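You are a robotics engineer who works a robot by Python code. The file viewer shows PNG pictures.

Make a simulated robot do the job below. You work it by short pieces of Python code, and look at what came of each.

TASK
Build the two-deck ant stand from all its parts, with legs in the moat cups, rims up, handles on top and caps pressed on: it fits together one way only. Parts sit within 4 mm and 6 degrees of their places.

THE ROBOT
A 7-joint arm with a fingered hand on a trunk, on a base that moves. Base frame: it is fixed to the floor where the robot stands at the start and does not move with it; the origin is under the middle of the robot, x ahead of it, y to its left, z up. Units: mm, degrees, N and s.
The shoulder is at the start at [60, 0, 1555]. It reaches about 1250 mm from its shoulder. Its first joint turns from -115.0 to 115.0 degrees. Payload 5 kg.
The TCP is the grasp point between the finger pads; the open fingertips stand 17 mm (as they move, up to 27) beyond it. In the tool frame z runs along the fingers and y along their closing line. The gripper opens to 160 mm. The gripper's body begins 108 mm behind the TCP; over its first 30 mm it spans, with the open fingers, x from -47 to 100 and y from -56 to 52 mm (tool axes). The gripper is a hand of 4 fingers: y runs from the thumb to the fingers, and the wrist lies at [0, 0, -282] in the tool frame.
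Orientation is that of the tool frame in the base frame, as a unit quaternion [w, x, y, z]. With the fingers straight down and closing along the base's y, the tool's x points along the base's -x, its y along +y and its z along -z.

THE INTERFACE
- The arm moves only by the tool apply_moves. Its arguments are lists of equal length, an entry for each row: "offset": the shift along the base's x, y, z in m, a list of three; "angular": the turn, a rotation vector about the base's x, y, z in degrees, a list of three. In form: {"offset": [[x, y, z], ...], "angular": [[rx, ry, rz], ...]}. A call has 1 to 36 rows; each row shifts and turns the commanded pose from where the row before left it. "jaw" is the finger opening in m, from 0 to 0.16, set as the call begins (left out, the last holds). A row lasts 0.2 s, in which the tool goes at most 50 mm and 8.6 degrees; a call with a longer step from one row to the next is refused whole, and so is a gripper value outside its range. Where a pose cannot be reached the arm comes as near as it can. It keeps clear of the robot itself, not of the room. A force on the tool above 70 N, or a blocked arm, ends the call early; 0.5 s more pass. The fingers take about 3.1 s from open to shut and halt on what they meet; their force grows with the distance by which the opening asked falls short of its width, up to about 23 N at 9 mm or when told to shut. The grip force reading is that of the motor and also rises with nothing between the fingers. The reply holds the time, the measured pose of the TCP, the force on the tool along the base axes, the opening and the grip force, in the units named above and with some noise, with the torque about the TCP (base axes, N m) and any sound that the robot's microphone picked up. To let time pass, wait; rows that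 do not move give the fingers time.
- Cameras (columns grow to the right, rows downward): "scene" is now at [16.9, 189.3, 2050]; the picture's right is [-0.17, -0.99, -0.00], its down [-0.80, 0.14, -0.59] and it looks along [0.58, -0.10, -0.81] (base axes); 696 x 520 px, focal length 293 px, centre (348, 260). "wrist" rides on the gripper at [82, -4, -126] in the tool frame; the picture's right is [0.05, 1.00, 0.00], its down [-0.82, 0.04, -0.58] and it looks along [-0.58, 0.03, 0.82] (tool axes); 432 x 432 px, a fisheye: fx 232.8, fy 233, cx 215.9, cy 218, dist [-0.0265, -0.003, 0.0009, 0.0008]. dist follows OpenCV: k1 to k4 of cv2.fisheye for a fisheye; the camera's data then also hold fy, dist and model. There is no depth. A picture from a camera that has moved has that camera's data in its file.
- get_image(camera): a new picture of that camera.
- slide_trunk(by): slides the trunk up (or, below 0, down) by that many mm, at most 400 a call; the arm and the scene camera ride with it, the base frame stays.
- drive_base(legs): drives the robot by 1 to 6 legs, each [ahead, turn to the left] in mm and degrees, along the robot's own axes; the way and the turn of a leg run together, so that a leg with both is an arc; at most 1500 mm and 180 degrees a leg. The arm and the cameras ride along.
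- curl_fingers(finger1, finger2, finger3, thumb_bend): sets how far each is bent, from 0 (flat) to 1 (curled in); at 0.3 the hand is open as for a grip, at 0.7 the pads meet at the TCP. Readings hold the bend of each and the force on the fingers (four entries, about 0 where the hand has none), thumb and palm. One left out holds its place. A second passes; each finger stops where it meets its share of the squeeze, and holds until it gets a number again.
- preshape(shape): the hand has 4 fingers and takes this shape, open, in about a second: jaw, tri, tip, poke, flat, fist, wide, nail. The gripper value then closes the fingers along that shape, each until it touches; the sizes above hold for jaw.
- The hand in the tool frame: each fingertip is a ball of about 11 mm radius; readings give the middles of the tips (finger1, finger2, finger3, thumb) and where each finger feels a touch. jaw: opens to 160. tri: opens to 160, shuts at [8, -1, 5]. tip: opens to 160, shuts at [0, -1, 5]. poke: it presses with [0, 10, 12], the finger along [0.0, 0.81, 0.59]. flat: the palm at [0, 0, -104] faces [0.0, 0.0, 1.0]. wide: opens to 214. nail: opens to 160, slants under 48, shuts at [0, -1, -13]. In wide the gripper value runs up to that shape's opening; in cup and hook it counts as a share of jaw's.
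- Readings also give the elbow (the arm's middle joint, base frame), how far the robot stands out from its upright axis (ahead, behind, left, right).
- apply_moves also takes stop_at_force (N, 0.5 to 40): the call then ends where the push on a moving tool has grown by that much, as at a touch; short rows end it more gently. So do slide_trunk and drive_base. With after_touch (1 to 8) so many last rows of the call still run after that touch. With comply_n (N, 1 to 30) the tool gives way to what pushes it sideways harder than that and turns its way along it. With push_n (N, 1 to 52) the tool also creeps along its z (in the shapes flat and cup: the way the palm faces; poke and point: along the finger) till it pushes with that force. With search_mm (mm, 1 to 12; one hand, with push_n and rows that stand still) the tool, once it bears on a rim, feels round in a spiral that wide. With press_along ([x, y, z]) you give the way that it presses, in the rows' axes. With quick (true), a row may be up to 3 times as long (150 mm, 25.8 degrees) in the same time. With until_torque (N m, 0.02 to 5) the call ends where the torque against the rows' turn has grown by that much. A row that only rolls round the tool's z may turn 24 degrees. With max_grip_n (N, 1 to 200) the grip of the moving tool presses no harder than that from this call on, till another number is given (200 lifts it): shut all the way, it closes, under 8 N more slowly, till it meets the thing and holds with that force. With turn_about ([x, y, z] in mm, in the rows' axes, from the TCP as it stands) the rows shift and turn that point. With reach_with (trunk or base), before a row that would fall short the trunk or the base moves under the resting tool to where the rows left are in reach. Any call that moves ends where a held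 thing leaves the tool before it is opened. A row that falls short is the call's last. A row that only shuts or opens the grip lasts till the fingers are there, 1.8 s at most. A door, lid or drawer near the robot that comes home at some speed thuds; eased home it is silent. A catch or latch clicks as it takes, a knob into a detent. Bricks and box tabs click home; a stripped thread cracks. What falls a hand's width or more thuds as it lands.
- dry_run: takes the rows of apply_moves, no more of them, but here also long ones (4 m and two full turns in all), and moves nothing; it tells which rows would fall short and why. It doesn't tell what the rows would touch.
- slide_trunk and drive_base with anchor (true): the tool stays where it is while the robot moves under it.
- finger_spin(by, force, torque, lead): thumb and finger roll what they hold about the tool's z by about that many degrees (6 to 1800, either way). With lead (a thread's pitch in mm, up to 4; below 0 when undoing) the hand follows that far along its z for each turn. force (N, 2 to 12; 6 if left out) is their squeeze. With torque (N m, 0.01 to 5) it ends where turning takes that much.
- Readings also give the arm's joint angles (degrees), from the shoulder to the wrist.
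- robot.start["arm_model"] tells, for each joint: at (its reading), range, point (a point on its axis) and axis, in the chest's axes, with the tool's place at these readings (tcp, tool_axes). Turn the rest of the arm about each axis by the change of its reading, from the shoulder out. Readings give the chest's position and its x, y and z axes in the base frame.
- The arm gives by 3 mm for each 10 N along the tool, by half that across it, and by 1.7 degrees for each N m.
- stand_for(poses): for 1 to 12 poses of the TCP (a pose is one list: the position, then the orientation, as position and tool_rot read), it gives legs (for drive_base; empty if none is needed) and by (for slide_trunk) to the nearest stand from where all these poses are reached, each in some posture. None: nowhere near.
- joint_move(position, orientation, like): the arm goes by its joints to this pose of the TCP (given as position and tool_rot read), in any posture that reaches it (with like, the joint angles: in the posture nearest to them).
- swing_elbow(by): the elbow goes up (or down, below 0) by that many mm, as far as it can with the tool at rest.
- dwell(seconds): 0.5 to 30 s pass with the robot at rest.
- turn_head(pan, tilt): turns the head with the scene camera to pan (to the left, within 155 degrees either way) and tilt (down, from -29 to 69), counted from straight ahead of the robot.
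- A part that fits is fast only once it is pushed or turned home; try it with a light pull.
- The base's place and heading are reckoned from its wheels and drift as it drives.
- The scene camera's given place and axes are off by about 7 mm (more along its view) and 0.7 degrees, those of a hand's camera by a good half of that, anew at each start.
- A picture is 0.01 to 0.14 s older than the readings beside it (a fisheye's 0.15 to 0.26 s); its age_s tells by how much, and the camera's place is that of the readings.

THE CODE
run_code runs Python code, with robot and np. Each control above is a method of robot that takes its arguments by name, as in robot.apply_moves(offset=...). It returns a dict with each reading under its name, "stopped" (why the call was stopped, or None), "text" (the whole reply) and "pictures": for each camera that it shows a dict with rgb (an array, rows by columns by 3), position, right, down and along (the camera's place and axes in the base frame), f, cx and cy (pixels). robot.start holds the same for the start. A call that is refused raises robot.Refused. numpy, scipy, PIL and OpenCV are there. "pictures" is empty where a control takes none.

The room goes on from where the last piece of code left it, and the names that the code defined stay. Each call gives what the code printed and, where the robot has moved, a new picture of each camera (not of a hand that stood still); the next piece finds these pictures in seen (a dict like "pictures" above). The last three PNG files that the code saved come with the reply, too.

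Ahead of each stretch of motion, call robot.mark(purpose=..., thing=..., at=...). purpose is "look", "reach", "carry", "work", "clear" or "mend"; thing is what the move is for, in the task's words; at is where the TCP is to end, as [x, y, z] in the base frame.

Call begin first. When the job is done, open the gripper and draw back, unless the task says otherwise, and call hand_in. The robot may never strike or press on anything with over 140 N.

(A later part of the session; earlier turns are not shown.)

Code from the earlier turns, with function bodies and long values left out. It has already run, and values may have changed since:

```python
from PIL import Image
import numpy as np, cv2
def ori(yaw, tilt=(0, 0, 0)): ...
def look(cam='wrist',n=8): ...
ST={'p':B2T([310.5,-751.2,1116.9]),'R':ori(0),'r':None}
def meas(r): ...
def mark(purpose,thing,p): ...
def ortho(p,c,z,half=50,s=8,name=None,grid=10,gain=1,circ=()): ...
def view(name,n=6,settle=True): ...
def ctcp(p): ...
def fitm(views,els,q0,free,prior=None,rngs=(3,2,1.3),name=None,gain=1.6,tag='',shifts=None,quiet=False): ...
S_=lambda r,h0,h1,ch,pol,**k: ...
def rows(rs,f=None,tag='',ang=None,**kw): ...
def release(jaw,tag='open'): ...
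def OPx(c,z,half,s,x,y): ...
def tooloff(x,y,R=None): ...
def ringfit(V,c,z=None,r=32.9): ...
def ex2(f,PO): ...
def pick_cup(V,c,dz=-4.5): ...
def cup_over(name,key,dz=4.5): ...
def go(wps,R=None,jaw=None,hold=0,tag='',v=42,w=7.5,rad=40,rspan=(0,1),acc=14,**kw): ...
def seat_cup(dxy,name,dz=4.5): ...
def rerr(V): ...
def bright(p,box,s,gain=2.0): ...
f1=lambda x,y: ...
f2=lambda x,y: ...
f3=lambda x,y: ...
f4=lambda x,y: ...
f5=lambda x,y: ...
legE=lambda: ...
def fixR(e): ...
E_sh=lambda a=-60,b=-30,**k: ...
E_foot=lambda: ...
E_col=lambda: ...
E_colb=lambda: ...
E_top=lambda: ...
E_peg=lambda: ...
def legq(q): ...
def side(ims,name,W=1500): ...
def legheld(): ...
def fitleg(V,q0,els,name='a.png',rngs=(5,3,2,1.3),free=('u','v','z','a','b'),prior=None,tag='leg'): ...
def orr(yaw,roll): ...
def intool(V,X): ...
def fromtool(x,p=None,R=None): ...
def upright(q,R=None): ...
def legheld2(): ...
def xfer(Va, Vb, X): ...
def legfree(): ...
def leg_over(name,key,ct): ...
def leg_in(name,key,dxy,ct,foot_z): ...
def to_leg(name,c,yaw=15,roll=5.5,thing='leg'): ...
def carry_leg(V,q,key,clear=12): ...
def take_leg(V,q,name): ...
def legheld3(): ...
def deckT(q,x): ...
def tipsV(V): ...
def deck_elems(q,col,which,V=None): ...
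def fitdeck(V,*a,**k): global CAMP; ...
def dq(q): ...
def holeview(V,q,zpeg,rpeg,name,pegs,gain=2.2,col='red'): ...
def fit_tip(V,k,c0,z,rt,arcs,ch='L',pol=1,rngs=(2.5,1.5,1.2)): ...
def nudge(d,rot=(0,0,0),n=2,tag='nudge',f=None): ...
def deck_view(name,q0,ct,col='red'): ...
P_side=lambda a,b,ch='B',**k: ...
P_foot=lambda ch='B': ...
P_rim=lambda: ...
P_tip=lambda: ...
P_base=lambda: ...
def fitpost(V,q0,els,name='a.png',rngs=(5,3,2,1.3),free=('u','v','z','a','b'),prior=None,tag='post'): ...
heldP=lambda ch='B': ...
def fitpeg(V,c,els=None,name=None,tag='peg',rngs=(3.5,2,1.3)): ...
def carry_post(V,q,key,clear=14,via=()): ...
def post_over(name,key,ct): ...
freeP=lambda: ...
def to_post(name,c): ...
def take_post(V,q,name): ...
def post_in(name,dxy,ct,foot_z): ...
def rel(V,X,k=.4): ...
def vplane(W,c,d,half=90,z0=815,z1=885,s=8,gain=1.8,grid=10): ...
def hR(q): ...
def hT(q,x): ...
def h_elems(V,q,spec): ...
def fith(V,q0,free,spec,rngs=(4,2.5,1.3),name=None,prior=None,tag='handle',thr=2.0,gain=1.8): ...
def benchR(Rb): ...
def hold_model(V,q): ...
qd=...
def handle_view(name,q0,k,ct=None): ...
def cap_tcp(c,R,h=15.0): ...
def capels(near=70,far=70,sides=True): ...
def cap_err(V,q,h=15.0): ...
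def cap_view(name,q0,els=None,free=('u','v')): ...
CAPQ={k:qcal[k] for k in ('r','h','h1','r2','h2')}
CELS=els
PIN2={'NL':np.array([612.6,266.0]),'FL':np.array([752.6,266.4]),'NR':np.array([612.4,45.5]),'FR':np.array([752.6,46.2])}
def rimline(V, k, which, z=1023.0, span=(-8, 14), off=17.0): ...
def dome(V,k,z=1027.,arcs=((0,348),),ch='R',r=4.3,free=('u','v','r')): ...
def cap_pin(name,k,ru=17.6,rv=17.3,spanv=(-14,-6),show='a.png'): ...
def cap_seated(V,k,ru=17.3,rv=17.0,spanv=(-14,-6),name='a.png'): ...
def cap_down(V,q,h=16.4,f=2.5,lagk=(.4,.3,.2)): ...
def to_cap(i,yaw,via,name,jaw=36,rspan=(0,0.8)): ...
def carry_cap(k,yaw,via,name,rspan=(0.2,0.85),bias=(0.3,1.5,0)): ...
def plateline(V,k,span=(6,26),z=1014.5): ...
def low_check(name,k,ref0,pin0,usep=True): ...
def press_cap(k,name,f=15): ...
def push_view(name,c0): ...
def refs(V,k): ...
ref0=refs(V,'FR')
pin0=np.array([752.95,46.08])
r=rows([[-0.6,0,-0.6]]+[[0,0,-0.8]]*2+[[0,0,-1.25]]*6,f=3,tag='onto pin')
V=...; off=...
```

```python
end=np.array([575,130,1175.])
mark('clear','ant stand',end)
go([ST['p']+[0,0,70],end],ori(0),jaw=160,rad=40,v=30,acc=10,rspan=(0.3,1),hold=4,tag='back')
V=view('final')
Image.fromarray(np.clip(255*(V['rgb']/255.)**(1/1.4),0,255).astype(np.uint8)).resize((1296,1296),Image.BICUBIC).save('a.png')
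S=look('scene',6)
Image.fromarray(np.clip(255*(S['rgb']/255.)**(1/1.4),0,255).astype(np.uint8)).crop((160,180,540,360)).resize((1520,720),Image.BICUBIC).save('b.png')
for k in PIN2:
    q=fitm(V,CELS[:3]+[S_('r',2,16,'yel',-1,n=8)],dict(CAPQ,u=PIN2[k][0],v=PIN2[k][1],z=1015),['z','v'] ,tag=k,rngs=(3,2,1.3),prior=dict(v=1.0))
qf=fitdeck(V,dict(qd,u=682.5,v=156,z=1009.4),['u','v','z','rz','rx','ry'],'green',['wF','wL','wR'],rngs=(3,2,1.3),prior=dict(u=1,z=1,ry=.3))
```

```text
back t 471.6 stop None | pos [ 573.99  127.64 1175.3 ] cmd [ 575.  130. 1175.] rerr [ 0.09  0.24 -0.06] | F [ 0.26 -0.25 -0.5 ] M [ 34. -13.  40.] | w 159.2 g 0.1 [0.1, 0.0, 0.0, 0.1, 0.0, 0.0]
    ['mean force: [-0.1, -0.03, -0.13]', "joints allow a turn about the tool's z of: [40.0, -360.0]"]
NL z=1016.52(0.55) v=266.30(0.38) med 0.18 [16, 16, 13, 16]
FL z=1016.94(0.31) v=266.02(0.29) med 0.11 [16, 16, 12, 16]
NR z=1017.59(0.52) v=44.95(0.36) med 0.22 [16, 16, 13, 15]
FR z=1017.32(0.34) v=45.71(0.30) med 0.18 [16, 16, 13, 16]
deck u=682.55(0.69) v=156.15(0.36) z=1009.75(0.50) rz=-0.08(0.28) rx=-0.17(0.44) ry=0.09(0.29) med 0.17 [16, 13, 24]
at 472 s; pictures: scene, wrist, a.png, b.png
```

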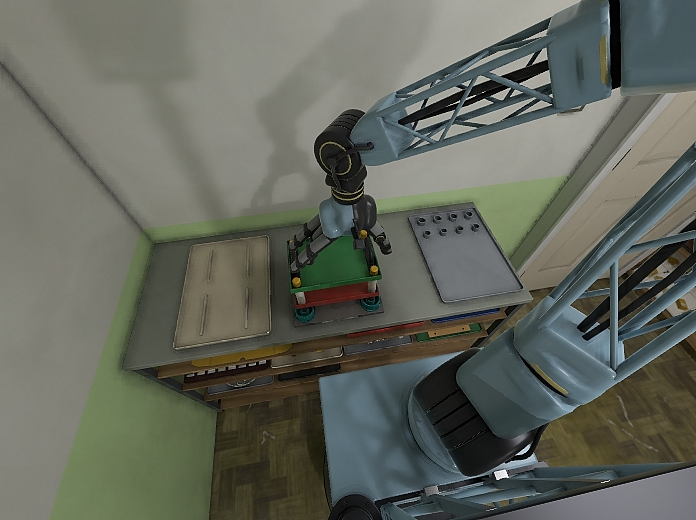

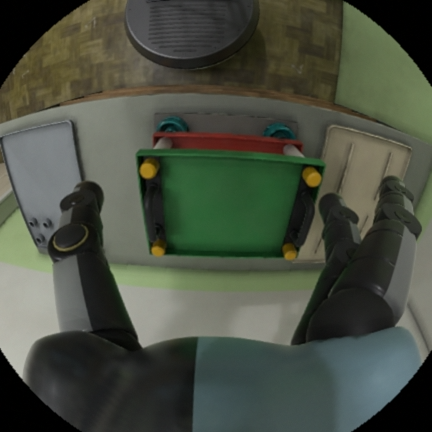

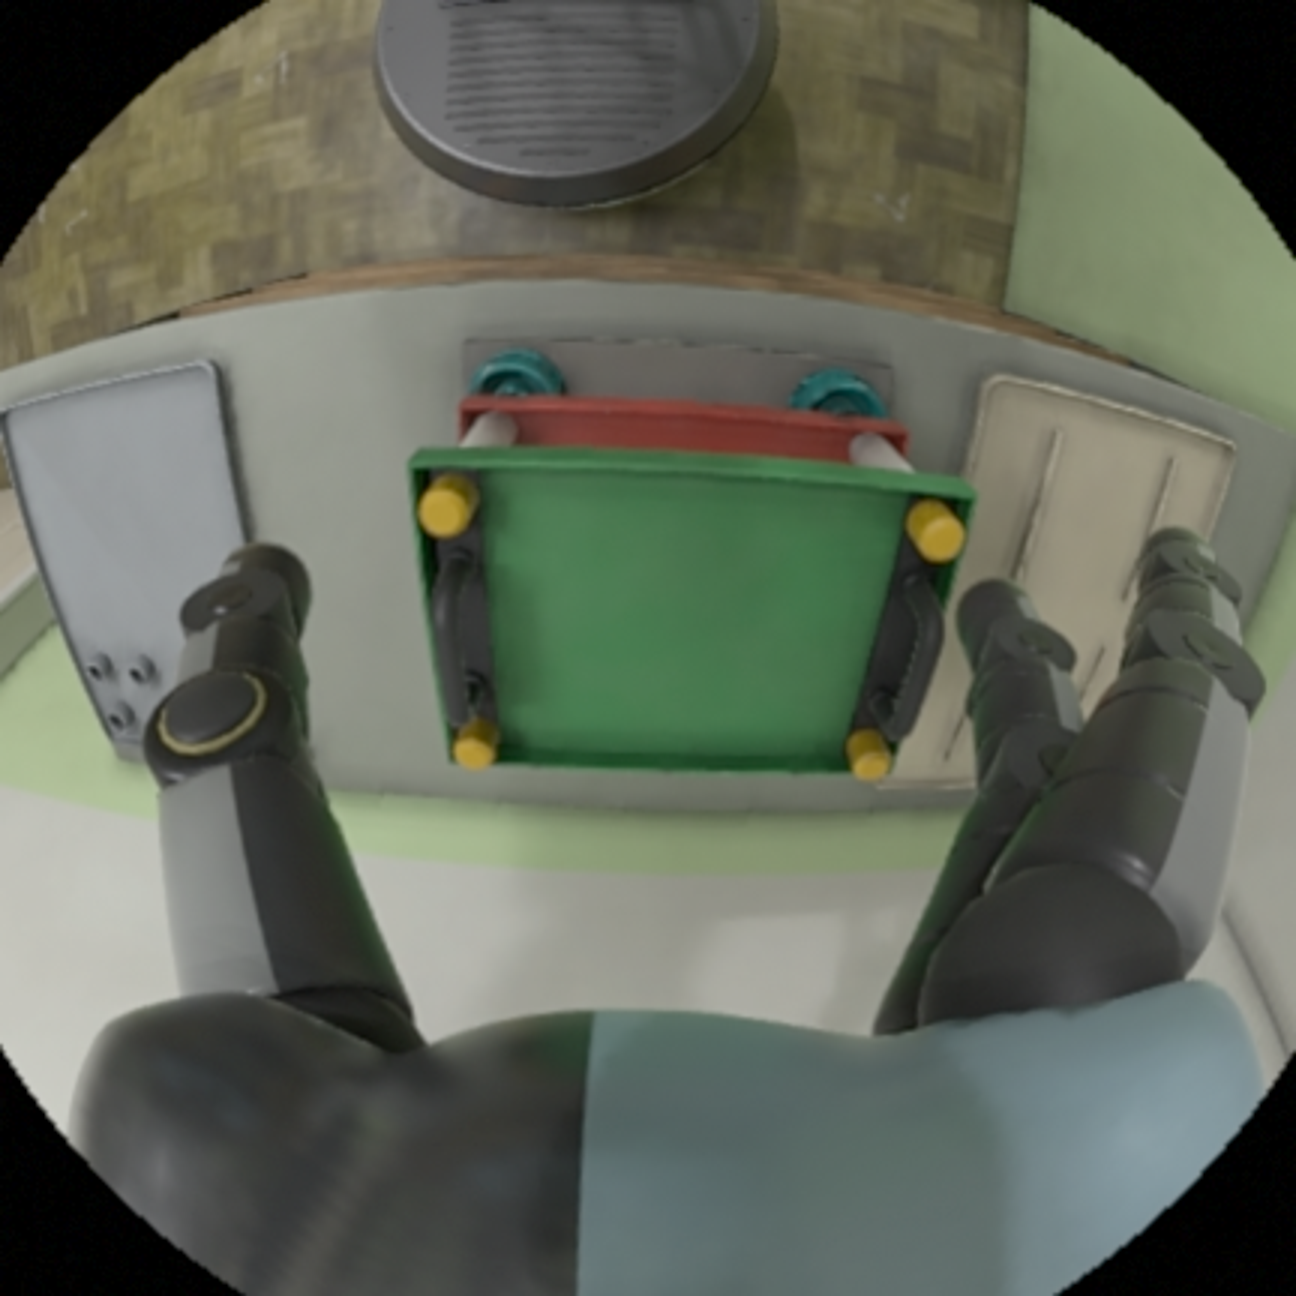

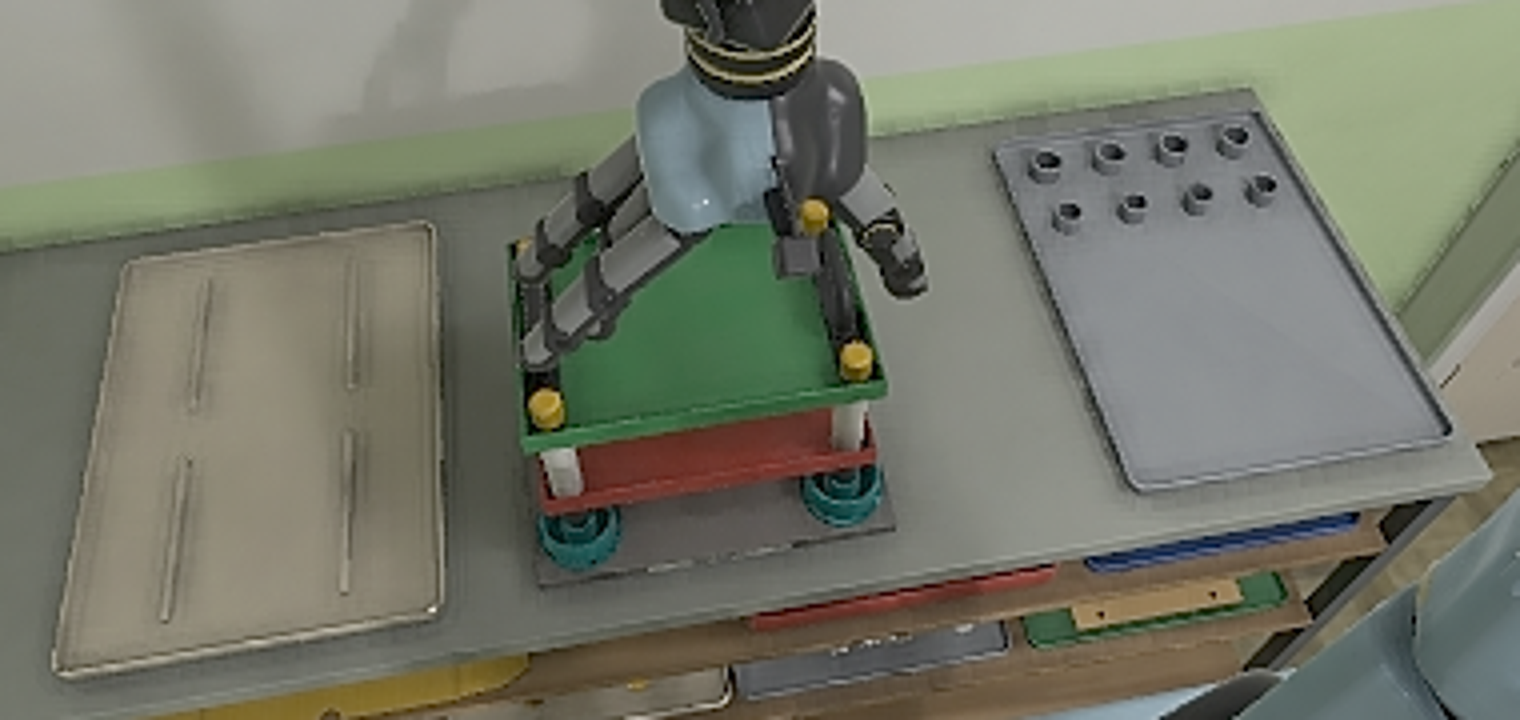

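Request:
hand_in()

```text
Handed in.
```

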